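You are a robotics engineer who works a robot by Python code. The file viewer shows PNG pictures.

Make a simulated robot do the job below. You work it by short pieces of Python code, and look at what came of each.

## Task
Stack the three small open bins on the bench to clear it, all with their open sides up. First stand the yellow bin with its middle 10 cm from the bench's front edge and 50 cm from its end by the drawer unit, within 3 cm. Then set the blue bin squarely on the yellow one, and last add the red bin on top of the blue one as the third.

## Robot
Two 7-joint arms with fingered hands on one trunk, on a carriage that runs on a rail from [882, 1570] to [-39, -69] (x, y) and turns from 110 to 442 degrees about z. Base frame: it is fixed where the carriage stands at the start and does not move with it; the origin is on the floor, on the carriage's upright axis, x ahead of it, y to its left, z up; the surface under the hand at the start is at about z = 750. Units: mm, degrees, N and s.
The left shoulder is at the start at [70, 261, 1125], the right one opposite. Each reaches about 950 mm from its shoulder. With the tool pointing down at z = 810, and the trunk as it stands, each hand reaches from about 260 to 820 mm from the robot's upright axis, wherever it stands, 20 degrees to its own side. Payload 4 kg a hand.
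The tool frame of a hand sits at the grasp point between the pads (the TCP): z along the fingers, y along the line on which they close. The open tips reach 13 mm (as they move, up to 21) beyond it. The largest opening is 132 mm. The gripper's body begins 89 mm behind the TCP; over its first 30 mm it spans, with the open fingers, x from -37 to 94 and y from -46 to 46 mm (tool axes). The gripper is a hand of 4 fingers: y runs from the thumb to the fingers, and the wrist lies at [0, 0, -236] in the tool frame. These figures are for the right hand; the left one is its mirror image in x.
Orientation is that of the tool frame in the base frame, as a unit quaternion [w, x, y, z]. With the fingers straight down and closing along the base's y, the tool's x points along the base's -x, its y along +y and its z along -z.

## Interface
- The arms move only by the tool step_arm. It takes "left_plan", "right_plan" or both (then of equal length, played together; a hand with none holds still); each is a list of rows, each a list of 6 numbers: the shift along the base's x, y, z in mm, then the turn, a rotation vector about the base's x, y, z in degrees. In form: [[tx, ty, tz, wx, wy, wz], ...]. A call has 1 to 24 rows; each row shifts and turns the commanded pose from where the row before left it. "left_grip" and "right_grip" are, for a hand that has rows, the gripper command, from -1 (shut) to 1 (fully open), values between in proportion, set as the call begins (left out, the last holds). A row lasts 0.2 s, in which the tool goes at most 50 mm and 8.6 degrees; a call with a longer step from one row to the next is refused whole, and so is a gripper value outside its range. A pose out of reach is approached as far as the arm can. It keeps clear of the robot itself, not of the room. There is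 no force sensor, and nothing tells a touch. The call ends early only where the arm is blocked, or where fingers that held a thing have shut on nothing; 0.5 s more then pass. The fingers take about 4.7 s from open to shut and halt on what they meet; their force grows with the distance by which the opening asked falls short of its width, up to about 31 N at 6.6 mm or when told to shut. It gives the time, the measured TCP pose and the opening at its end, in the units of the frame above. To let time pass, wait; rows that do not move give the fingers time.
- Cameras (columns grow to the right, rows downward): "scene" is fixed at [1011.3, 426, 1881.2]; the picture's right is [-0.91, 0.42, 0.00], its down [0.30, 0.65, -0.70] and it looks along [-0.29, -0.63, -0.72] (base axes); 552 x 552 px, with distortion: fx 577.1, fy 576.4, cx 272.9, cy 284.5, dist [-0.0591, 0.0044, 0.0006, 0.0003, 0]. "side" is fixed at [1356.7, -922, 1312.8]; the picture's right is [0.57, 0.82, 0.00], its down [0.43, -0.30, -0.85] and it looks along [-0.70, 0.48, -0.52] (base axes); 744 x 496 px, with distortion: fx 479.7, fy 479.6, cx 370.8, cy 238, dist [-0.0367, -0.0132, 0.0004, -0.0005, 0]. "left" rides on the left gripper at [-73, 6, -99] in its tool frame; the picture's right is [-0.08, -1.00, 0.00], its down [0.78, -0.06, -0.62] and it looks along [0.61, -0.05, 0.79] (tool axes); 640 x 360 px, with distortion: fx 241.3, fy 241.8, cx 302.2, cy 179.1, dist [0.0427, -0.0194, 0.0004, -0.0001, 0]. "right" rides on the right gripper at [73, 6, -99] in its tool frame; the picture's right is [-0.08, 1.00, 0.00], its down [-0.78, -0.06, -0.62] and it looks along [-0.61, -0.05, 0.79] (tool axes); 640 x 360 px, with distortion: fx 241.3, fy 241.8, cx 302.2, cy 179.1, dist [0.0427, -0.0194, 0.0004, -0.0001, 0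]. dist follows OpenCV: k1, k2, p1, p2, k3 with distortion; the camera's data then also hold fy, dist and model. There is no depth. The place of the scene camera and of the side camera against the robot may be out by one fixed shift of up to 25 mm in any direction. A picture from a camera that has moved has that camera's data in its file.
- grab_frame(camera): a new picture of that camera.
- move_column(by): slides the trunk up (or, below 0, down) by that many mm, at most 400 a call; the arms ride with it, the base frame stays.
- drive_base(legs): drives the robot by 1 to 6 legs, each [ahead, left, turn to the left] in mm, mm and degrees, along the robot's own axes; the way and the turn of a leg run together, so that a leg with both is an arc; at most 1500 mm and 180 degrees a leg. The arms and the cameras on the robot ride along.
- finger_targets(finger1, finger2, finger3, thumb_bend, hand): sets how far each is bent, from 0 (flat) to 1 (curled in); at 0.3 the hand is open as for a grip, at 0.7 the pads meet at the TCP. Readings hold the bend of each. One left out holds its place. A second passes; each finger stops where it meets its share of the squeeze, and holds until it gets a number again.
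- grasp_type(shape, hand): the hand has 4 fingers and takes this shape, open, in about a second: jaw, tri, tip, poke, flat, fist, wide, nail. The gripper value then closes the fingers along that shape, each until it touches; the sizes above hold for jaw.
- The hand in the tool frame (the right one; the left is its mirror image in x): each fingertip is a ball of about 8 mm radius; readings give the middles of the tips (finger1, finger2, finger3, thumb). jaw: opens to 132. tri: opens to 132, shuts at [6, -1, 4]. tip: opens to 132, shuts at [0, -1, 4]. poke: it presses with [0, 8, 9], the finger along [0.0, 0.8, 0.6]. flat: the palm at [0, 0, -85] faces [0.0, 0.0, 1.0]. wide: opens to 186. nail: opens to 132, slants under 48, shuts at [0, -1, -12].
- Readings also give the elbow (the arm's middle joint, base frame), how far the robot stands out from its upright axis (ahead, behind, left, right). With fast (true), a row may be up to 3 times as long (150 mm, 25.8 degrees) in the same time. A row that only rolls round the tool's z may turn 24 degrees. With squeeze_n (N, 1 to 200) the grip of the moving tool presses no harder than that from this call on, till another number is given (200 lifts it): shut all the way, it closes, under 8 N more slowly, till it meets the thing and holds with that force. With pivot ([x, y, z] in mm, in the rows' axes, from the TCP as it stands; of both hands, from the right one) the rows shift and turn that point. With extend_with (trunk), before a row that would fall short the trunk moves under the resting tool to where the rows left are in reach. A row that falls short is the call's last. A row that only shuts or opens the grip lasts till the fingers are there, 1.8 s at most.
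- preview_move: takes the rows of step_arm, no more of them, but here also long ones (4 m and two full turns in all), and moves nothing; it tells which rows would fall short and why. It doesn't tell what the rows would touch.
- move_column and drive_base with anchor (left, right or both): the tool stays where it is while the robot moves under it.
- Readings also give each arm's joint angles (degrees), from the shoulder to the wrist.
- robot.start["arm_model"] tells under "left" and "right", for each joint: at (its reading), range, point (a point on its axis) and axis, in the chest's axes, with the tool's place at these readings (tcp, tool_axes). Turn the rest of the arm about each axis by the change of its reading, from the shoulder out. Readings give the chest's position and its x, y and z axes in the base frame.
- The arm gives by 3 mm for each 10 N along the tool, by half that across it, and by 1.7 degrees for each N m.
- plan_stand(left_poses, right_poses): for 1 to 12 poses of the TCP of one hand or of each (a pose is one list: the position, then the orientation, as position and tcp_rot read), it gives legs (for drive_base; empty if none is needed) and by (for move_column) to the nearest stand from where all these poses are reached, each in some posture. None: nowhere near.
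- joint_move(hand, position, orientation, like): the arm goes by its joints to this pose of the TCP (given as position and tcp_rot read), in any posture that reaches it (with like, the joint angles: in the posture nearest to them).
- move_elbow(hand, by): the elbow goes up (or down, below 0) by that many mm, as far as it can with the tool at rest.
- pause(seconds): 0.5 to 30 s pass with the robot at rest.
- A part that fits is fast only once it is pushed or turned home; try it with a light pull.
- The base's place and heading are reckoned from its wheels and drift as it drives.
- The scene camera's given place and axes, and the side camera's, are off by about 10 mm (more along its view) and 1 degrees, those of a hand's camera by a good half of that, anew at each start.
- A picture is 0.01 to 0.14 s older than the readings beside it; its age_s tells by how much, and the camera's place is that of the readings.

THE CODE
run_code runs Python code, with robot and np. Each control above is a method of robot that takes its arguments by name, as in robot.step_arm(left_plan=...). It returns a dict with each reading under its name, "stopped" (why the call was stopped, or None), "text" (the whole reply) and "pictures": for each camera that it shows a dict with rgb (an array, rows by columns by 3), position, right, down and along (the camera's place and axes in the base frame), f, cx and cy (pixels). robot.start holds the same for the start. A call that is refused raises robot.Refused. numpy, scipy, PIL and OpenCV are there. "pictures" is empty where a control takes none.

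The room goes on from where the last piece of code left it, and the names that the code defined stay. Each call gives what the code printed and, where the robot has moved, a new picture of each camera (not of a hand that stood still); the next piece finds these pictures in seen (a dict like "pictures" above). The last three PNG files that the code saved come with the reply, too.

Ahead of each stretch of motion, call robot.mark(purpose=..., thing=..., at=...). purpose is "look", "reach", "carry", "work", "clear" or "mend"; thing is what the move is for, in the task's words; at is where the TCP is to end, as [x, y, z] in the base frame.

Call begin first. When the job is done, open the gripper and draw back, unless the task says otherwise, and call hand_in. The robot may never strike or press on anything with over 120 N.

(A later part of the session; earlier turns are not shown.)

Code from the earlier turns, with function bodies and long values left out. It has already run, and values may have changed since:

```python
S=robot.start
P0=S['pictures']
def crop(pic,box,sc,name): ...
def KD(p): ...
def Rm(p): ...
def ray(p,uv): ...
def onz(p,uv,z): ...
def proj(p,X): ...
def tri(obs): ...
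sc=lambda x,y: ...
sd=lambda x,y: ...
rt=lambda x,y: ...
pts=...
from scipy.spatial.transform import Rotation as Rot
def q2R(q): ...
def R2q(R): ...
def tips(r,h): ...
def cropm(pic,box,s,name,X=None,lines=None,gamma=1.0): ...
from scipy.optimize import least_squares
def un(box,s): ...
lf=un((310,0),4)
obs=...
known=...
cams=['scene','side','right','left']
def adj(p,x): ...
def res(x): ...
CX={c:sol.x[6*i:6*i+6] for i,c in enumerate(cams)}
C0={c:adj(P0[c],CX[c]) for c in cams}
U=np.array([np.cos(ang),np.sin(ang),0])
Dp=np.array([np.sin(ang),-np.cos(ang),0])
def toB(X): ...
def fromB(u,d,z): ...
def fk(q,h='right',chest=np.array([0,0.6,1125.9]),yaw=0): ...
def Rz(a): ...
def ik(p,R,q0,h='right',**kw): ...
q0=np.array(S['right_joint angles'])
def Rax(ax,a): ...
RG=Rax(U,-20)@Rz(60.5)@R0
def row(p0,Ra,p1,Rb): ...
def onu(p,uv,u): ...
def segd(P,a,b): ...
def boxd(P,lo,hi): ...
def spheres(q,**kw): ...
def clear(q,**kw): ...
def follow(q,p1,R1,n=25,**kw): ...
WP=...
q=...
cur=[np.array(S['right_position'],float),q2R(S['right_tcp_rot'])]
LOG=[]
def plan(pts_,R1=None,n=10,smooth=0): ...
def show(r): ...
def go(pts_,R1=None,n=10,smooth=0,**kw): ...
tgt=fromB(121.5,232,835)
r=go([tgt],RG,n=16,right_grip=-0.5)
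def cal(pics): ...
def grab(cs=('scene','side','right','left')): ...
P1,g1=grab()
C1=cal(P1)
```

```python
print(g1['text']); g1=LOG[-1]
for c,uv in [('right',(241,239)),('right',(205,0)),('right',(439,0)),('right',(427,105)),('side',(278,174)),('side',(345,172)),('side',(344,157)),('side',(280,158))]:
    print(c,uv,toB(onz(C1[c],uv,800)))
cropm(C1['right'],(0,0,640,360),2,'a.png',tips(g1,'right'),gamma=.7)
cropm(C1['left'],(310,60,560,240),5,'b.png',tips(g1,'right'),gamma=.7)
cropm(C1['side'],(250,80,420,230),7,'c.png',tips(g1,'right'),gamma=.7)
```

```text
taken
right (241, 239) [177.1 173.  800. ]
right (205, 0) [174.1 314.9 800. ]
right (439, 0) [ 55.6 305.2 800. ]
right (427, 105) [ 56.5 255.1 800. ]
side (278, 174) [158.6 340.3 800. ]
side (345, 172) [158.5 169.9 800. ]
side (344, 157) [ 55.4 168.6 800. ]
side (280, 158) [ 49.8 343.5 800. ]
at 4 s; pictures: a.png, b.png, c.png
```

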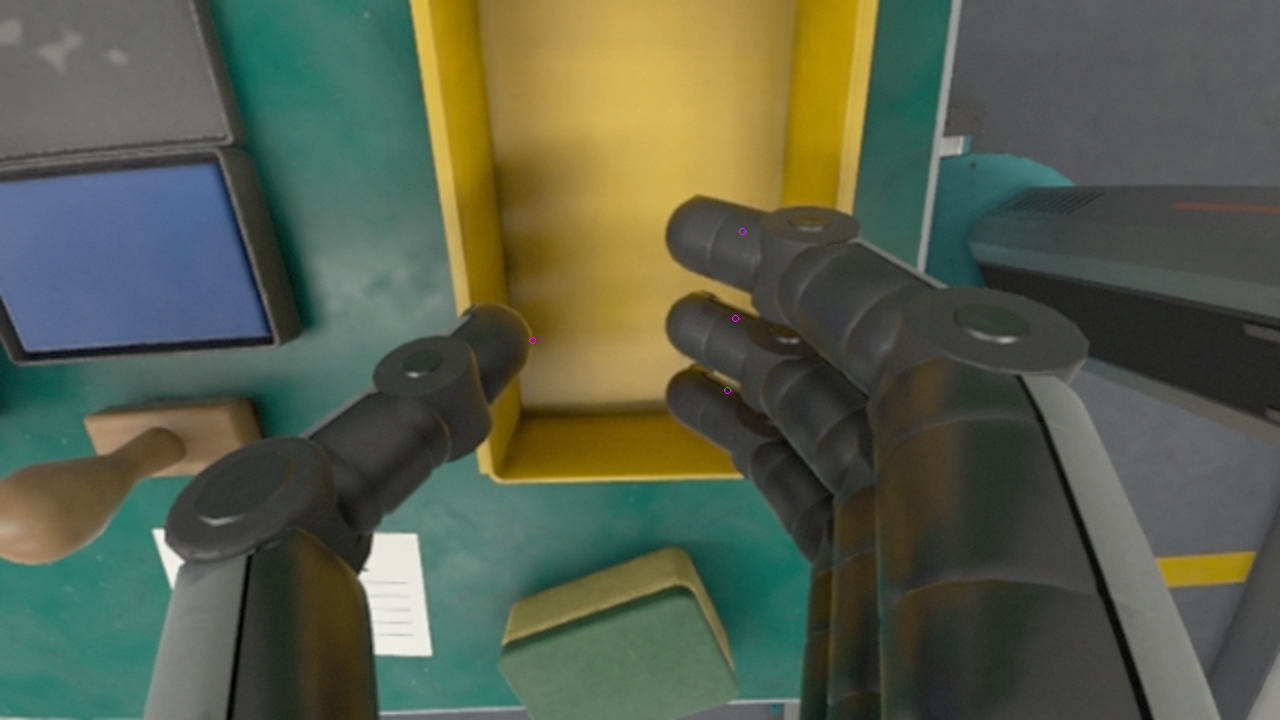

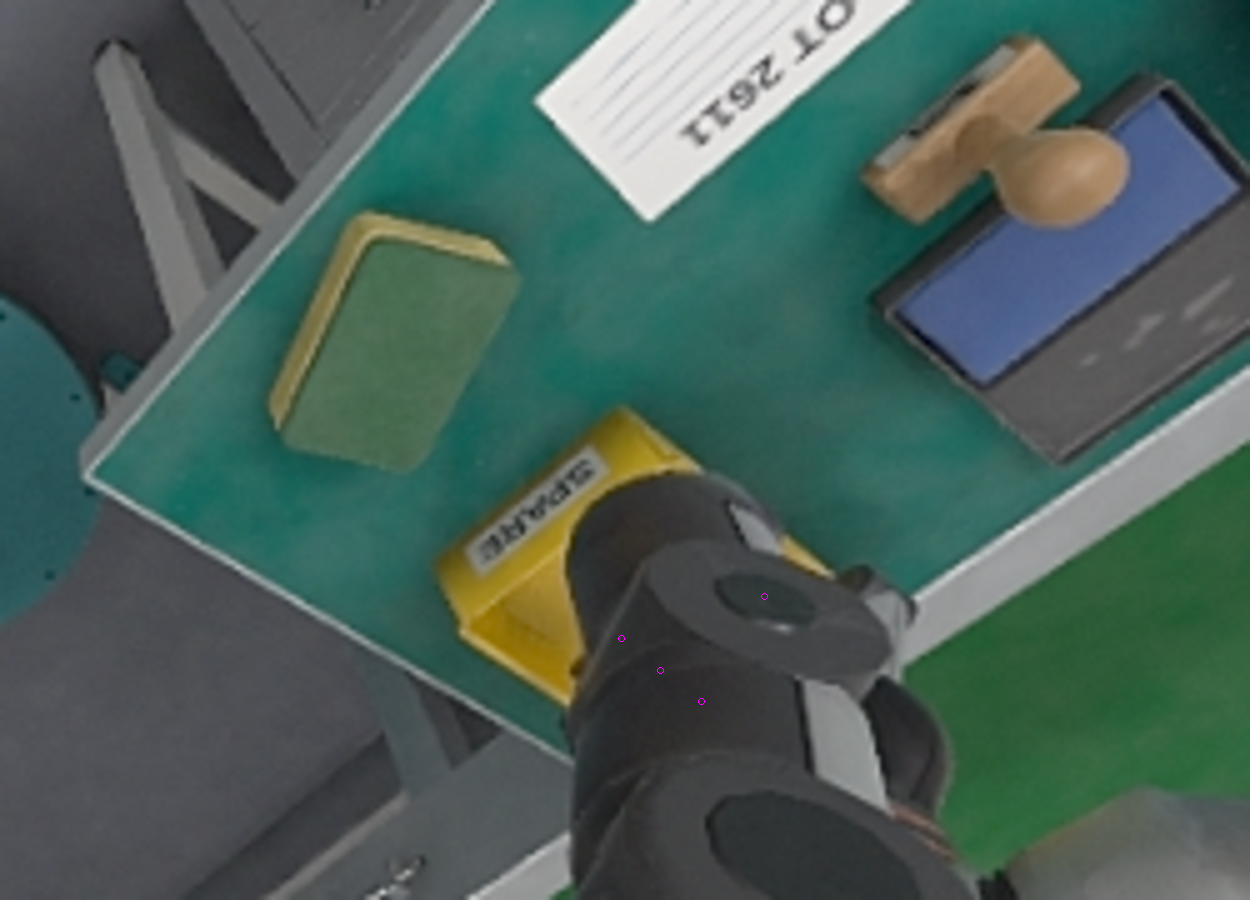

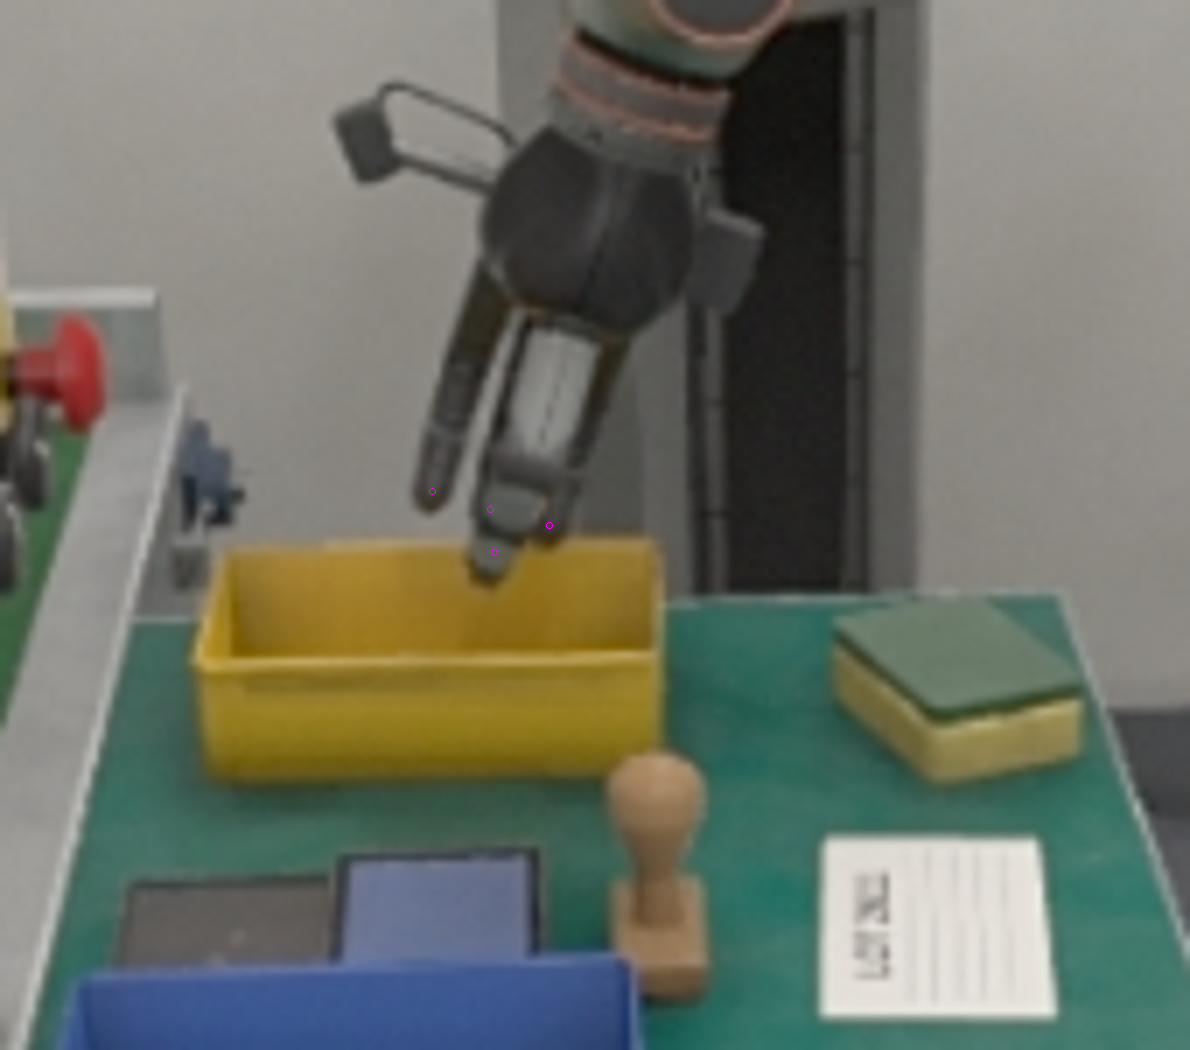

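```python
def adj(p,x):
    q=dict(p); R=Rm(p); q['position']=np.asarray(p['position'])+R.T@x[:3]
    q['right'],q['down'],q['along']=Rot.from_rotvec(np.radians(x[3:6])).as_matrix()@R; return q
r2=un((0,0),2)
OBS=[(k,c,P0[c],uv) for k,c,uv in obs]
OBS+=[('card1','right',P1['right'],r2(417,533)),('card2','right',P1['right'],r2(431,656)),('card4','right',P1['right'],r2(152,529))]
OBS+=[('ink1','right',P1['right'],r2(273,340)),('ink1','right',P0['right'],rt(516,368)),('ink1','left',P0['left'],lf(717,490)),
('ink2','right',P1['right'],r2(216,162)),('ink2','right',P0['right'],rt(400,320)),('ink2','left',P0['left'],lf(784,545)),
('ink3','right',P1['right'],r2(27,353)),('ink3','right',P0['right'],rt(438,513)),('ink3','left',P0['left'],lf(927,318))]
T1=tips(LOG[0],'right')
KN=[(X,c,P0[c],uv) for X,c,uv in known]+[(T1[i],'right',P1['right'],r2(*uv)) for i,uv in enumerate([(700,233),(697,323),(695,394),(499,337)])]
d3=un((250,80),7); KN+=[(T1[0],'side',P1['side'],d3(430,494)),(T1[3],'side',P1['side'],d3(489,562))]
names=list(pts)+['ink1','ink2','ink3']
X0=np.array([tri([(p,uv) for k,c,p,uv in OBS if k==n])[0] for n in names])
def res(x):
    cx={c:x[6*i:6*i+6] for i,c in enumerate(cams)}; X=x[24:].reshape(-1,3); r=[]; ch={}
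    def A(p,c):
        if id(p) not in ch: ch[id(p)]=adj(p,cx[c])
        return ch[id(p)]
    for k,c,p,uv in OBS: r+=list((proj(A(p,c),X[names.index(k)])[0]-uv)/(1.0 if k[1]=='_' else 0.5))
    for Y,c,p,uv in KN: r+=list((proj(A(p,c),Y)[0]-uv)/(1.5 if c=='right' else 0.8))
    for i,c in enumerate(cams):
        sp,sr=([18,18,25],1) if i<2 else ([4,4,8],.5)
        r+=list(x[6*i:6*i+3]/sp)+list(x[6*i+3:6*i+6]/sr)
    r+=list((X[:5,2]-X[:5,2].mean())/0.5)+list((X[5:16,2]-X[5:16,2].mean())/0.7)
    return np.array(r)
sol=least_squares(res,np.r_[np.zeros(24),X0.ravel()])
print(sol.cost,len(sol.fun)); print(sol.x[:24].reshape(4,6))
CX={c:sol.x[6*i:6*i+6] for i,c in enumerate(cams)}
C0=cal(P0);C1=cal(P1)
W=dict(zip(names,sol.x[24:].reshape(-1,3)))
for k in W: print(k,toB(W[k]))
for c,uv in [('right',r2(479,473)),('right',r2(600,483)),('right',r2(410,0)),('right',r2(878,0)),('right',r2(854,210)),('side',d3(194,662)),('side',d3(665,655)),('side',d3(655,540)),('side',d3(222,548))]:
    print(c,toB(onz(C1[c],uv,800)))
```

```text
34.73424620752012 218
[[-21.8  -7.    4.7   0.4  -0.2  -0.1]
 [ -7.7  19.7   4.4  -0.2  -0.    0.4]
 [  1.3   2.1   8.7   0.4  -0.2  -0.2]
 [ -1.4   1.1  -1.    0.    0.3  -0.2]]
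corner [ -2.3  -1.3 751.8]
card1 [221.  116.  751.6]
card2 [227.7  39.7 751.7]
card3 [354.9  50.6 751.6]
card4 [348.6 126.9 751.4]
Y_fl [232.6 149.3 800.1]
Y_fr [117.2 150.4 800.1]
Y_bl [231.3 317.2 799.9]
B_fr [392.4 191.  799.8]
B_fl [506.5 191.1 799.7]
B_br [392.8 356.9 800.1]
B_bl [508.6 356.6 800.1]
R_fr [514.8 190.4 799.9]
R_fl [629.  189.5 800.1]
R_br [517.  357.4 800. ]
R_bl [629.7 357.3 800.3]
ink1 [251.4 220.5 766.8]
ink2 [254.  284.6 764.4]
ink3 [353.  221.2 765.2]
right [168.2 176.2 800. ]
right [126.4 169.8 800. ]
right [164.2 314.5 800. ]
right [ 46.4 305.  800. ]
right [ 47.5 255.1 800. ]
side [157.7 341.3 800. ]
side [164.3 170.6 800. ]
side [ 51.4 170.  800. ]
side [ 47.2 339.2 800. ]
at 4 s; pictures: none, as the robot has not moved
```

```python
RY=Rz(-1.5)@RG
rows,_,_=plan([fromB(51.5,253,834),fromB(51.5,253,785)],RY,10,smooth=14)
pv=robot.preview_move(right_plan=rows); print(pv['text'])
if pv['text'].startswith('every row'):
    robot.mark(purpose='reach',thing='yellow bin',at=list(map(float,fromB(51.5,253,785))))
    r=go([fromB(51.5,253,834),fromB(51.5,253,785)],RY,10,smooth=14)
```

```text
every row is in reach
right fingertips at the last pose, as now bent (base frame): [[216.0, -367.0, 788.0], [228.0, -348.0, 780.0], [239.0, -330.0, 773.0], [270.0, -373.0, 782.0]]
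stopped None t 5.9 tcpB [ 50.  254.5 786.1] cmdB [ 51.5 253.  785. ] rot err [ 0.  -0.1  0.1]
open 31.7 [0.6, 0.6, 0.6, 0.6] [[23.0, 23.7, 5.2], [0.5, 24.4, 5.4], [-22.6, 24.0, 4.6], [-0.4, -25.7, 2.7]]
q [-59.4, 129.4, 23.9, 138.4, -101.0, 67.3, 110.1] elbow [ 180.6  387.3 1228.8] chest [-0.1, 0.5, 1125.9] clear [106.4 213.3]
at 6 s; pictures: scene, right, side
```

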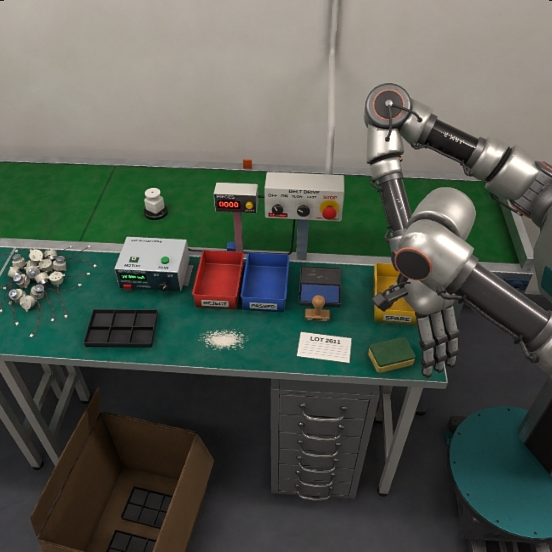

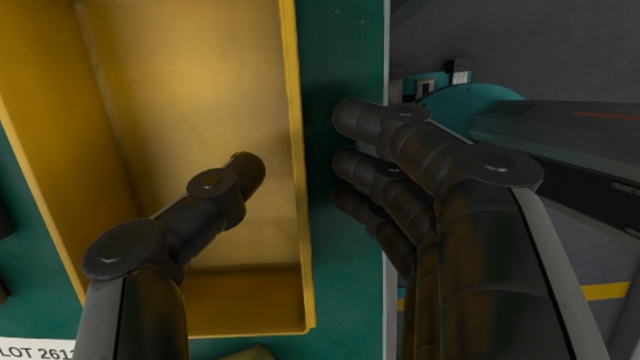

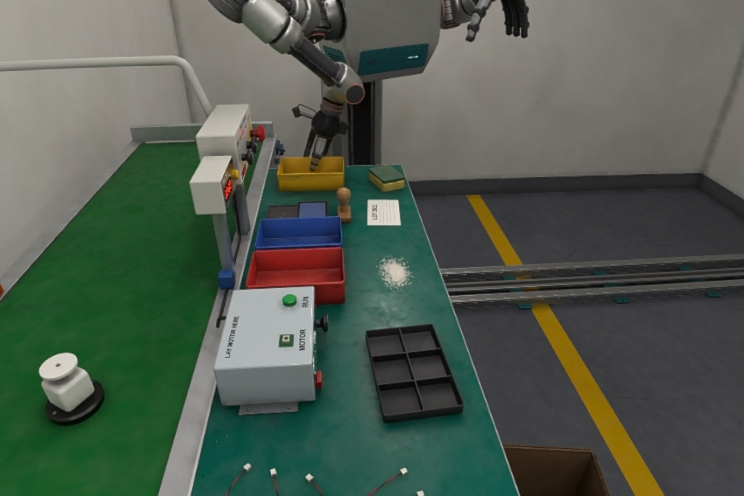

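```python
from scipy.ndimage import map_coordinates, gaussian_filter1d
def grab(cs=('scene','side','right'),n=4):
    out={}
    for c in cs:
        L=[robot.grab_frame(camera=c)['pictures'][c] for _ in range(n)]
        out[c]=dict(L[-1]); out[c]['rgb']=np.mean([np.asarray(x['rgb'],float) for x in L],0)
    return out
P2=grab(); C2=cal(P2)
# bin frame: x along U, y toward the bench front (-Dp), z up; pose=(u,d,z,rx,ry,rz)
RB=np.array([U,-Dp,[0,0,1]]).T
DIM=dict(A=55.,Lp=58.,B=85.,t=2.5,H=50.,f=2.5)
def poseT(ps): return fromB(*ps[:3]),RB@Rot.from_rotvec(np.radians(ps[3:6])).as_matrix()
def Tpose(p,R): return np.r_[toB(p),np.degrees(Rot.from_matrix(RB.T@R).as_rotvec())]
def edges(D):
    A,Lp,B,t,H,f=[D[k] for k in 'A Lp B t H f'.split()]; E={}; m=7
    for s,n in((-1,'n'),(1,'f')):
        E['lip_'+n]=([s*Lp,-B+m,H],[s*Lp,B-m,H]); E['in_'+n]=([s*(A-t),-B+m,H],[s*(A-t),B-m,H])
        E['fl_'+n]=([s*(A-t),-B+m,f],[s*(A-t),B-m,f]); E['bot_'+n]=([s*A,-B+m,0],[s*A,B-m,0])
    for s,n in((-1,'B'),(1,'F')):
        E['out_'+n]=([-A+m,s*B,H],[A-m,s*B,H]); E['in_'+n]=([-A+m,s*(B-t),H],[A-m,s*(B-t),H])
        E['fl_'+n]=([-A+m,s*(B-t),f],[A-m,s*(B-t),f]); E['bot_'+n]=([-A+m,s*B,0],[A-m,s*B,0])
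    return {k:np.array(v,float) for k,v in E.items()}
def binlines(ps,D=None,keys=None):
    p,R=poseT(ps); return [tuple(v@R.T+p) for k,v in edges(D or DIM).items() if (k in keys if keys else not k.startswith('bot'))]
Yp=np.array([107,255,751,0,0,-1.5])
cropm(C2['right'],(0,0,420,360),3,'a.png',lines=binlines(Yp),gamma=.7)
cropm(C1['right'],(180,0,480,260),4,'b.png',lines=binlines(Yp),gamma=.7)
cropm(C2['right'],(0,0,420,360),3,'c.png',gamma=.6)
```

```text
at 6 s; pictures: a.png, b.png, c.png
```

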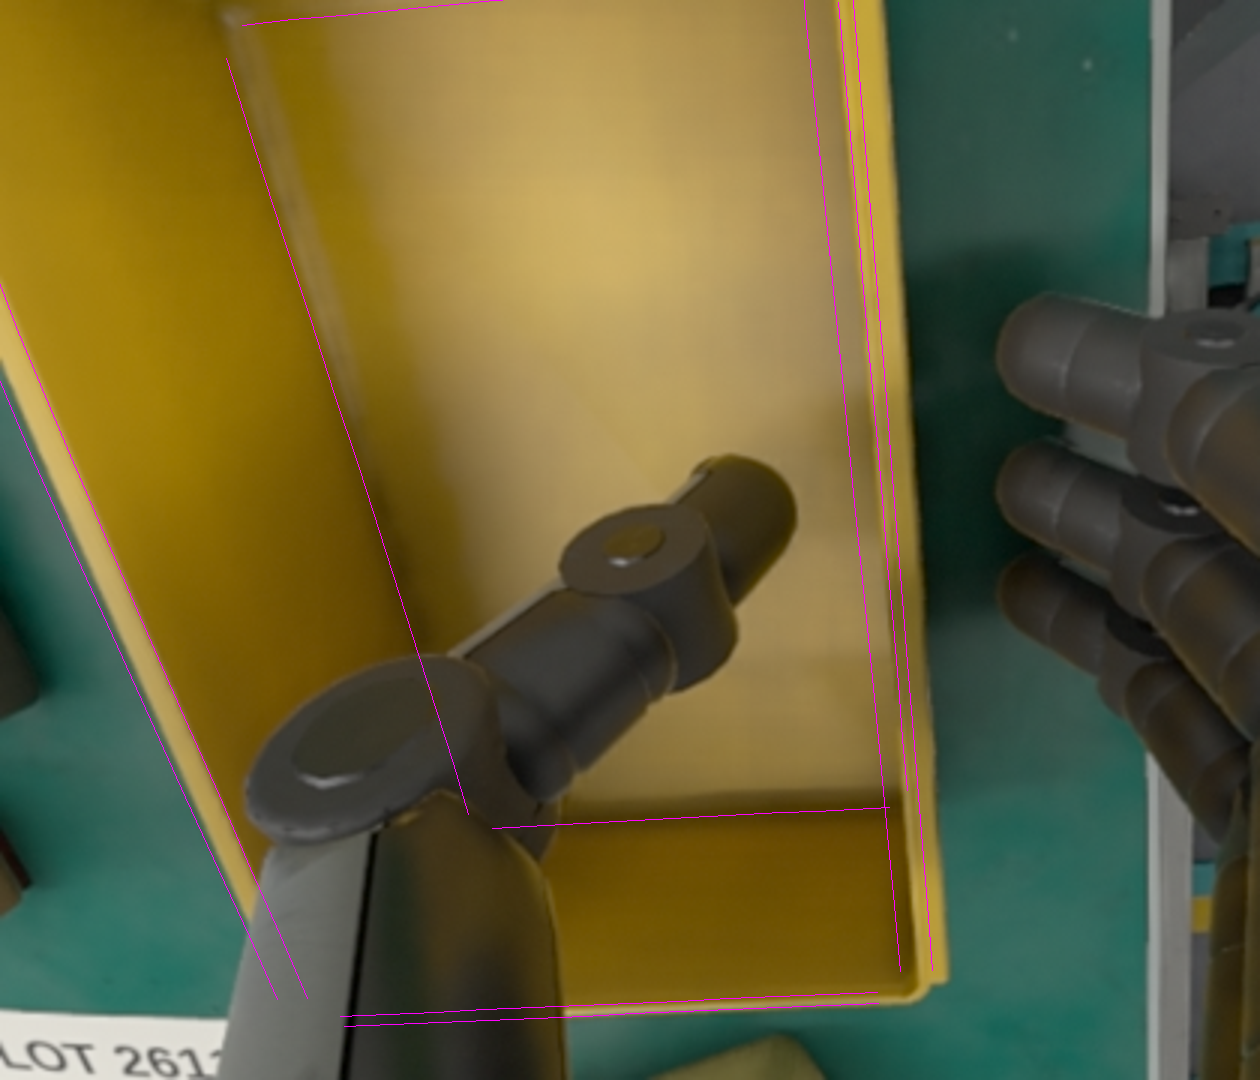

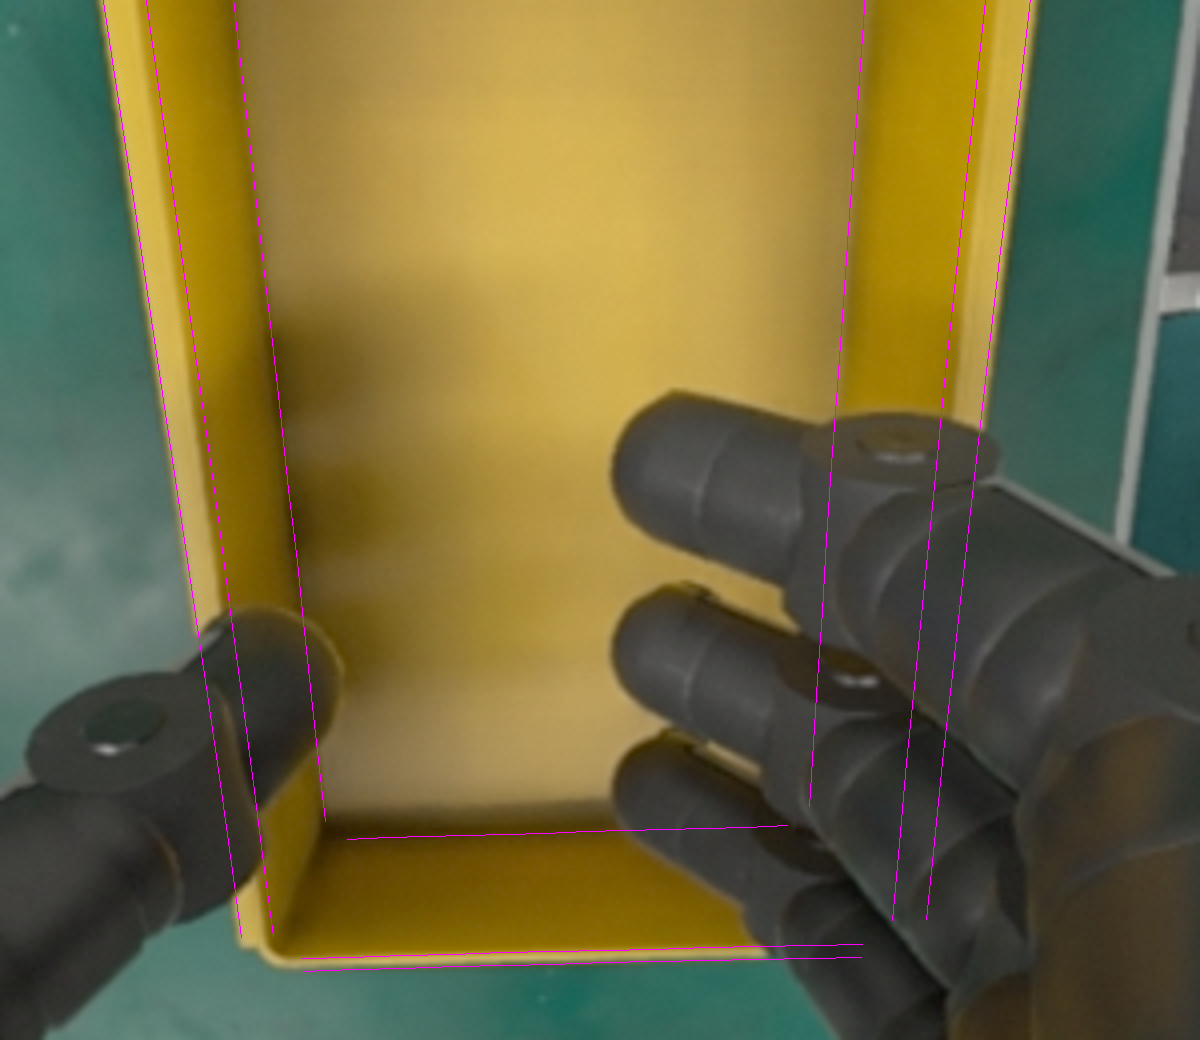

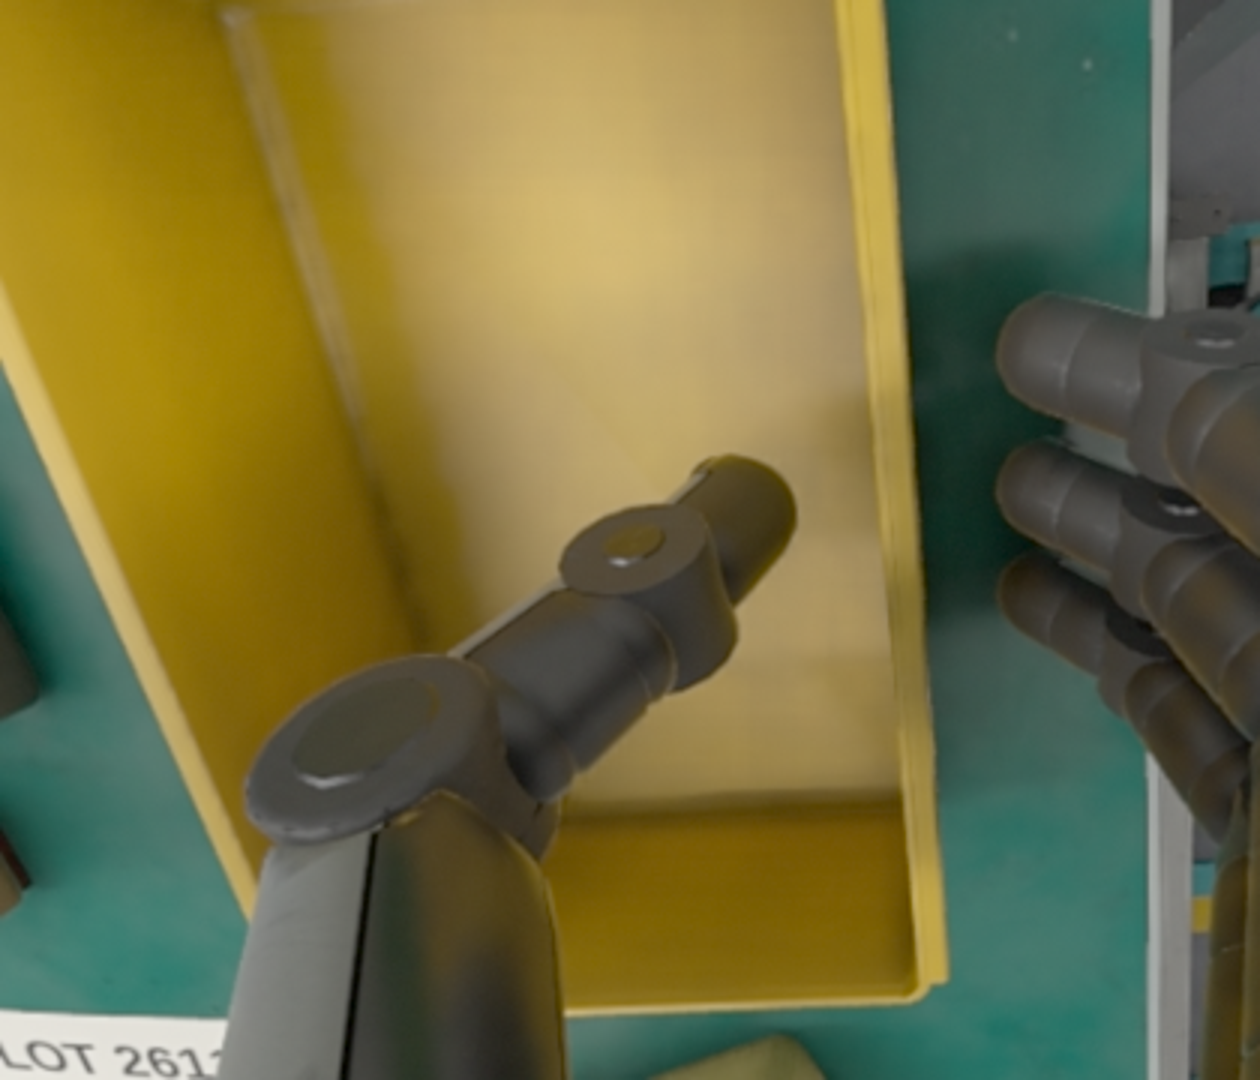

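```python
def hold(n=1,**kw):
    r=robot.step_arm(right_plan=[[0.]*6]*n,**kw); LOG.append(r); show(r); return r
r=hold(1,right_grip=-1)
P3=grab(); C3=cal(P3)
```

```text
stopped None t 7.6 tcpB [ 50.1 254.3 786.1] cmdB [ 51.5 253.  785. ] rot err [ 0.1 -0.1  0.1]
open 0.4 [0.71, 0.71, 0.71, 0.69] [[23.7, 6.3, 5.1], [0.2, 6.3, 5.2], [-23.2, 6.2, 5.0], [0.0, -9.7, 3.4]]
q [-59.4, 129.4, 23.8, 138.4, -101.0, 67.3, 110.0] elbow [ 184.3  388.4 1228.1] chest [-0.0, 0.5, 1125.8] clear [106.2 213.2]
at 8 s; pictures: scene, right, side
```

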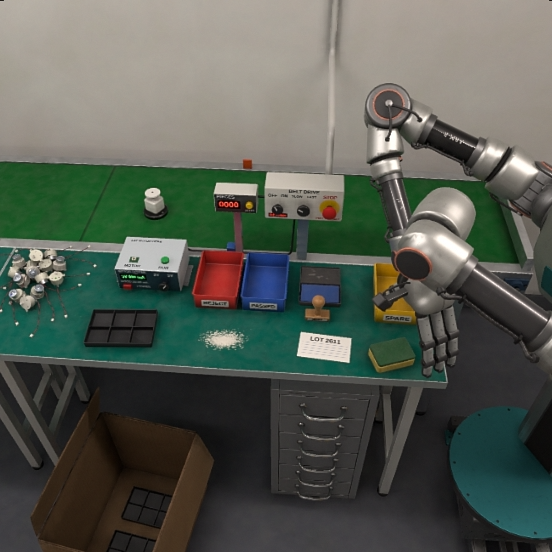

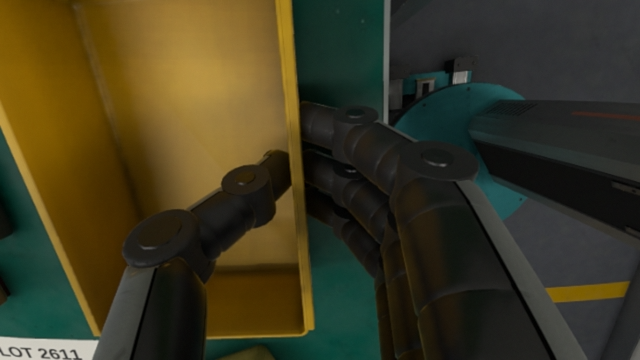

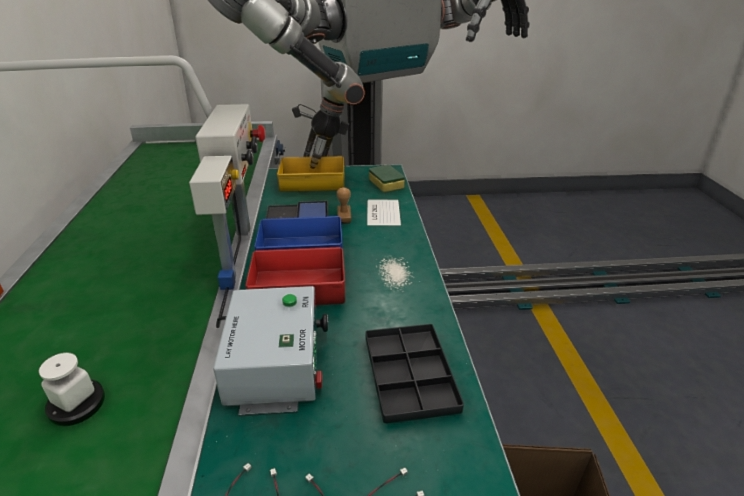

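```python
robot.mark(purpose='carry',thing='yellow bin',at=list(map(float,fromB(444,95,785))))
r=go([fromB(56,248,845)],None,6)
P4=grab(); C4=cal(P4)
```

```text
stopped None t 9.1 tcpB [ 53.5 248.1 844.8] cmdB [ 56. 248. 845.] rot err [ 0.1 -0.1  0.1]
open 0.0 [0.71, 0.71, 0.71, 0.69] [[22.8, 5.1, 4.8], [0.2, 5.4, 4.6], [-23.1, 5.2, 4.8], [-0.1, -8.7, 3.4]]
q [-46.6, 126.3, 23.5, 140.8, -90.7, 72.6, 103.0] elbow [ 153.3  418.  1261.7] chest [-0.1, 0.5, 1125.9] clear [144.1 206.7]
at 9 s; pictures: scene, right, side
```

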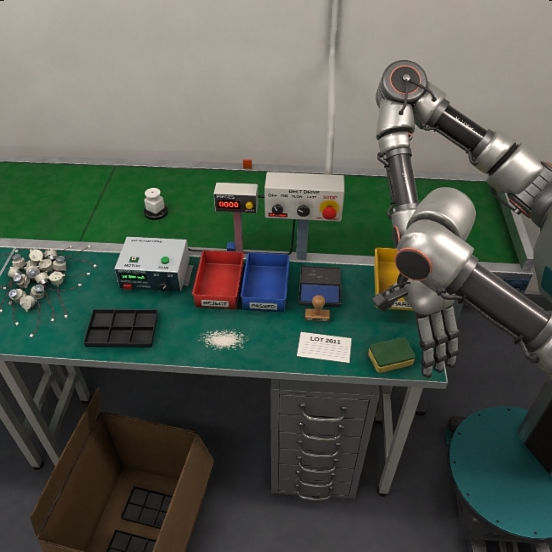

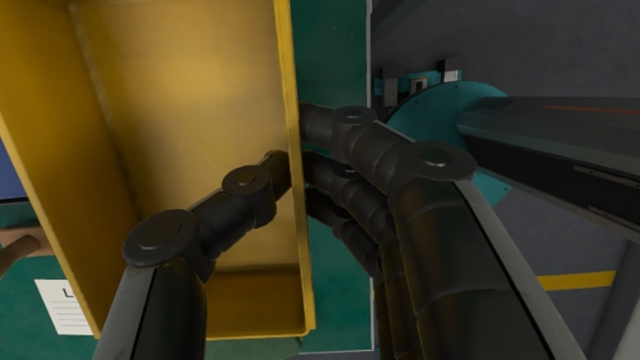

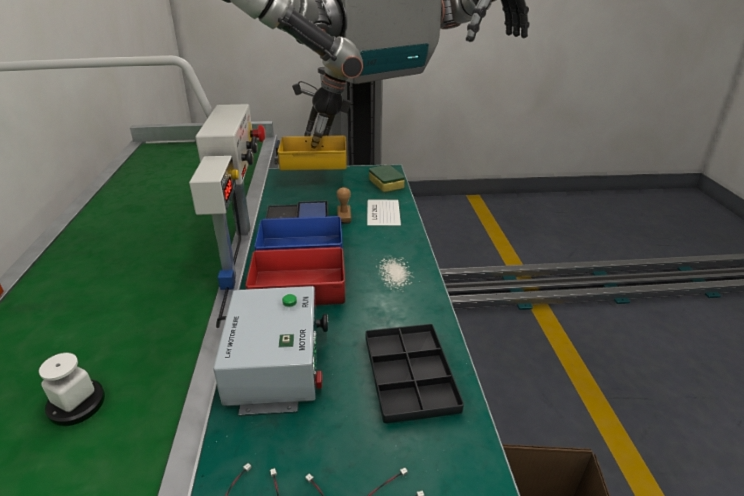

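```python
r=go([fromB(110,200,892),fromB(300,100,892),fromB(425,94,870),fromB(443,94,800)],RG,18,smooth=40)
P5=grab(); C5=cal(P5)
```

```text
stopped None t 12.3 tcpB [377.2  95.6 877.5] cmdB [443.  94. 800.] rot err [ 0.2 -0.3 -0.3]
open 0.0 [0.71, 0.71, 0.71, 0.69] [[22.8, 5.1, 4.8], [0.2, 5.4, 4.6], [-23.1, 5.2, 4.8], [-0.1, -8.7, 3.4]]
q [-66.3, 146.6, 39.6, 69.3, -68.8, 81.1, 53.0] elbow [ 205.6  268.8 1233.3] chest [0.4, 0.6, 1126.1] clear [164.8 199.2]
at 12 s; pictures: scene, right, side
```

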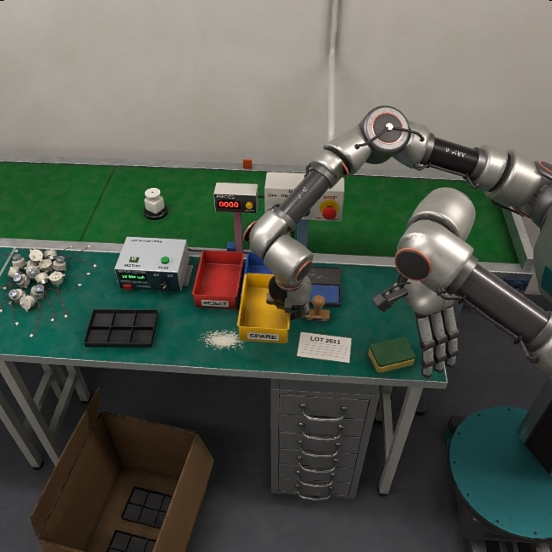

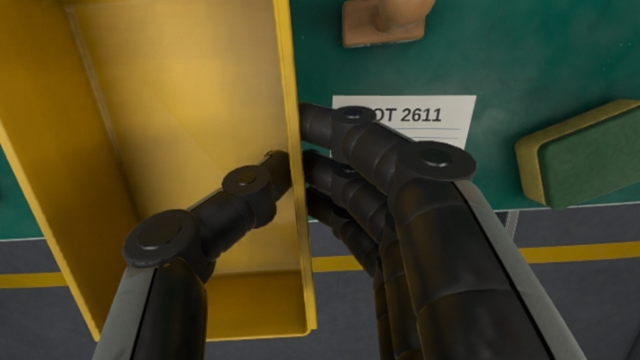

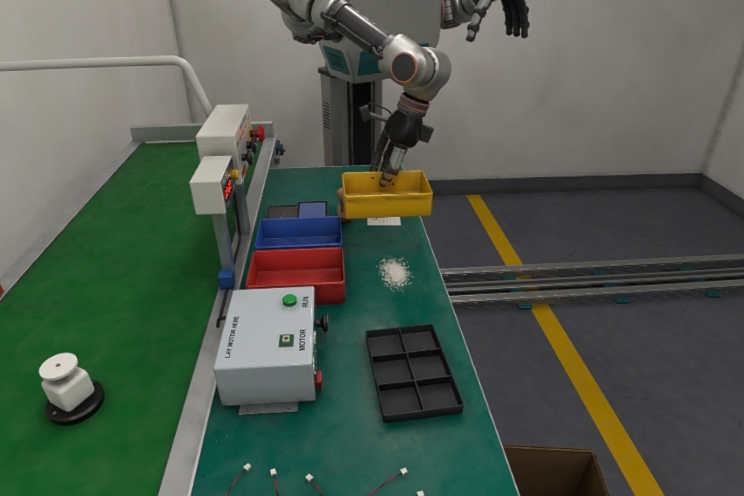

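```python
print(r['text'])
save=[cur[0].copy(),cur[1].copy()]
cur[0],cur[1]=fromB(56,248,845),RY
rows,_,_=plan([fromB(110,200,892),fromB(300,100,892),fromB(425,94,870),fromB(443,94,800)],RG,18,smooth=40)
print([toB(x) for x in cur[0]+np.cumsum(np.array(rows)[:,:3],0)][9:14])
cur[0],cur[1]=np.array(r['right_position']),q2R(r['right_tcp_rot'])
rows,_,_=plan([fromB(430,94,865),fromB(443,94,800)],RG,8,smooth=25)
print(robot.preview_move(right_plan=rows)['text'])
```

```text
time: 12.3
left_position: [557.9, -39.2, 1134.1]
left_tcp_rot: [0.0, 0.0, 1.0, -0.001]
left_opening: 131.5
left_shape: jaw
left_bend: [0.3, 0.3, 0.3, 0.3]
left_fingertips: [[-22.8, 73.8, 4.9], [-0.3, 74.0, 5.3], [23.0, 74.0, 5.1], [-0.4, -76.0, 3.7]]
left_joint angles: [109.8, 1.7, -80.7, 55.8, -78.5, 108.9, -32.3]
left_elbow: [420.6, 238.3, 1257.3]
right_position: [610.2, -382.9, 877.5]
right_tcp_rot: [-0.147, -0.494, 0.852, -0.087]
right_opening: 0.0
right_shape: jaw
right_bend: [0.71, 0.71, 0.71, 0.69]
right_fingertips: [[22.8, 5.1, 4.8], [0.2, 5.4, 4.6], [-23.1, 5.2, 4.8], [-0.1, -8.7, 3.4]]
right_joint angles: [-66.3, 146.6, 39.6, 69.3, -68.8, 81.1, 53.0]
right_elbow: [375.6, -449.2, 1233.3]
right hand out of reach, approached as far as the arm can: row 13 (row 13: joint 1, 2 at its end (1 is at the shoulder); short by 27.0 mm and 0.0 degrees)
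right joints allow a turn about the tool's z of: [120.0, -220.0]
trunk travel left (down, up): [-603.0, 337.0]
robot x, y, heading: [-1.9, -3.2, 0.1]
stands out: [1091.0, 248.0, 1813.0, 530.0]
chest position: [0.4, 0.6, 1126.1]
chest axes: [[1.0, 0.0, -0.0004], [0.0, 1.0, 0.0], [0.0004, 0.0, 1.0]]
[array([294.3, 106.7, 890.6]), array([334.3,  98.6, 885.9]), array([373.1,  96.5, 879.1]), array([405. ,  95. , 869.5]), array([424.4,  94.3, 852.4])]
right hand would fall short: row 2, 3, 4, 5, 6, 7 (row 2: joint 1, 2 at its end (1 is at the shoulder); short by 15.0 mm and 0.0 degrees; another posture of the arm reaches the last pose; with extend_with the robot looks for a place from which the rows are in reach)
right fingertips at the last pose, as now bent (base frame): [[654.0, -434.0, 803.0], [664.0, -415.0, 795.0], [675.0, -396.0, 787.0], [677.0, -421.0, 797.0]]
at 12 s; pictures: scene, side
```

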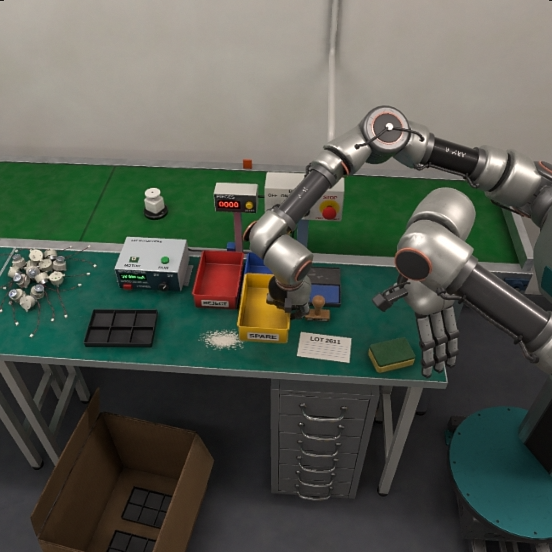

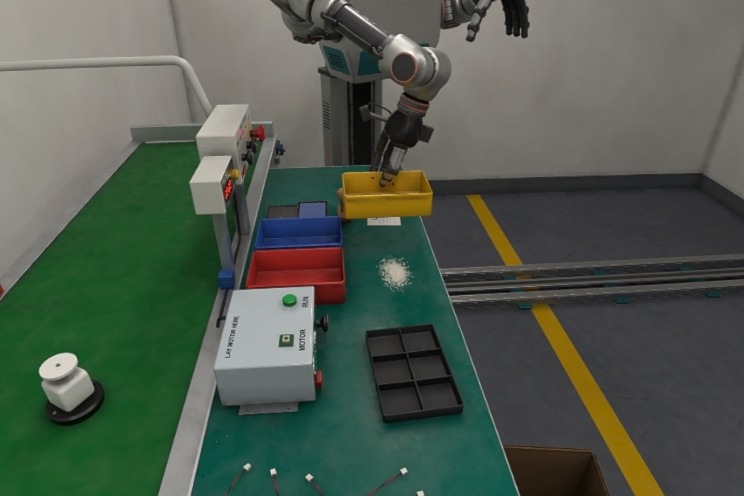

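```python
qn=np.array(r['right_joint angles'])
WP=[(443,94,865),(443,94,785),(443,94,835),(395,272,835),(395,272,785),(395,272,860),(443,94,860),(518,272,880),(518,272,785),(518,272,910),(443,94,910),(443,94,980)]
for yaw in (30,40):
    q=qn.copy(); p_,R_,_=fk(q)
    for y in np.linspace(0,yaw,16)[1:]: q,_=follow(q,p_,R_,n=1,yaw=y)
    print('yaw',yaw,q,toB(fk(q,yaw=yaw)[2][3]))
    for w in WP:
        q,cl=follow(q,fromB(*w),RG,n=6,yaw=yaw); print(w,q,toB(fk(q,yaw=yaw)[2][3]),cl)
    print('left',toB(Rz(yaw)@np.array(S['left_position'])))
print(toB(C0['scene']['position']))
```

```text
yaw 30 [ -15.7   76.5   27.6   96.  -113.5  119.1   55.4] [ 236.2  314.  1048.1]
(443, 94, 865) [   9.5   82.2   -3.4   80.1 -112.1  109.8   47.3] [ 255.5  287.7 1079.5] [  5.6 202.1]
(443, 94, 785) [   6.8   76.7   -6.2   77.5 -116.5  102.9   47.5] [ 250.4  282.4 1041. ] [ 15.1 202.6]
(443, 94, 835) [   7.7   80.5   -4.1   79.5 -113.3  107.    47.6] [ 254.   286.7 1066.6] [ 17.5 202.6]
(395, 272, 835) [ -44.5   57.5   65.7   95.3 -130.6  117.3   26.9] [143.5 400.1 991. ] [-39.8  24.6]
(395, 272, 785) [ -42.9   55.4   59.1   93.3 -132.3  111.2   28. ] [135.6 398.8 976.3] [-39.   24.6]
(395, 272, 860) [ -45.1   58.7   68.9   95.8 -129.9  120.3   26.4] [148.4 399.8 998.9] [-39.8  24.6]
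(443, 94, 860) [-27.   95.6  15.5  79.2 -95.6  95.1  50.7] [ 260.4  281.6 1151.9] [-25.5  55.5]
(518, 272, 880) [ -27.9   74.2   53.4   65.  -133.9  111.3   14.3] [ 222.4  336.8 1048.6] [-9.5 48.1]
(518, 272, 785) [ -22.9   70.3   39.3   61.2 -132.3  100.3   17.1] [ 215.9  332.4 1017.9] [-15.3  42.6]
(518, 272, 910) [ -29.4   75.9   57.4   65.2 -134.2  114.4   13.2] [ 225.8  335.9 1060.7] [-15.2  42.6]
(443, 94, 910) [ -24.9   93.1   24.7   79.8 -100.2  105.5   48.8] [ 257.8  288.7 1143.9] [-1.4 87.6]
(443, 94, 980) [ -19.4   95.1   28.1   78.5 -100.8  114.4   46.2] [ 257.6  285.9 1162. ] [ 85.8 215. ]
left [ -25.8 -397.7 1134.3]
yaw 40 [ -35.    59.7   62.3  101.4 -127.6  130.4   43.9] [212.1 282.4 983.3]
(443, 94, 865) [ -32.8   65.9   56.9   86.2 -129.5  122.1   37.1] [ 235.7  262.4 1009. ] [ 10.1 202.1]
(443, 94, 785) [ -30.8   62.2   47.3   83.5 -131.1  112.6   38.6] [223.9 263.6 983.2] [ 16.4 202.6]
(443, 94, 835) [ -32.4   64.5   53.5   85.5 -129.8  118.5   37.8] [231.  264.1 999.5] [ 16.3 202.6]
(395, 272, 835) [ -52.9   44.4   82.    96.1 -135.2  118.4   18.8] [123.6 367.4 974.8] [-17.   24.6]
(395, 272, 785) [ -50.6   42.1   75.8   94.3 -137.5  112.7   19.4] [113.6 364.1 957.1] [-18.8  24.6]
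(395, 272, 860) [ -54.1   45.7   85.2   96.6 -134.2  121.2   18.4] [129.4 368.2 984.2] [-18.6  24.6]
(443, 94, 860) [ -34.8   66.4   56.9   85.9 -127.9  120.4   38.1] [ 235.7  265.1 1013.2] [-9.1 55.5]
(518, 272, 880) [ -48.7   62.8   83.1   66.8 -141.1  113.3    7.2] [ 213.1  307.3 1028.7] [ 6.7 48.1]
(518, 272, 785) [ -42.3   59.    69.6   63.2 -140.4  102.7   10. ] [203.1 302.8 995.3] [-12.   42.6]
(518, 272, 910) [ -51.    64.3   87.6   67.  -141.5  116.4    6. ] [ 217.6  306.5 1041. ] [-8.1 42.6]
(443, 94, 910) [ -38.2   69.7   63.8   86.1 -125.7  125.1   37.6] [ 244.3  263.1 1036.6] [10.8 87.6]
(443, 94, 980) [ -38.    74.1   71.6   84.8 -126.7  133.3   34.5] [ 256.5  251.3 1062.1] [ 30.8 215. ]
left [-110.5 -445.7 1134.3]
[ 350.4 -799.4 1882.8]
at 12 s; pictures: none, as the robot has not moved
```

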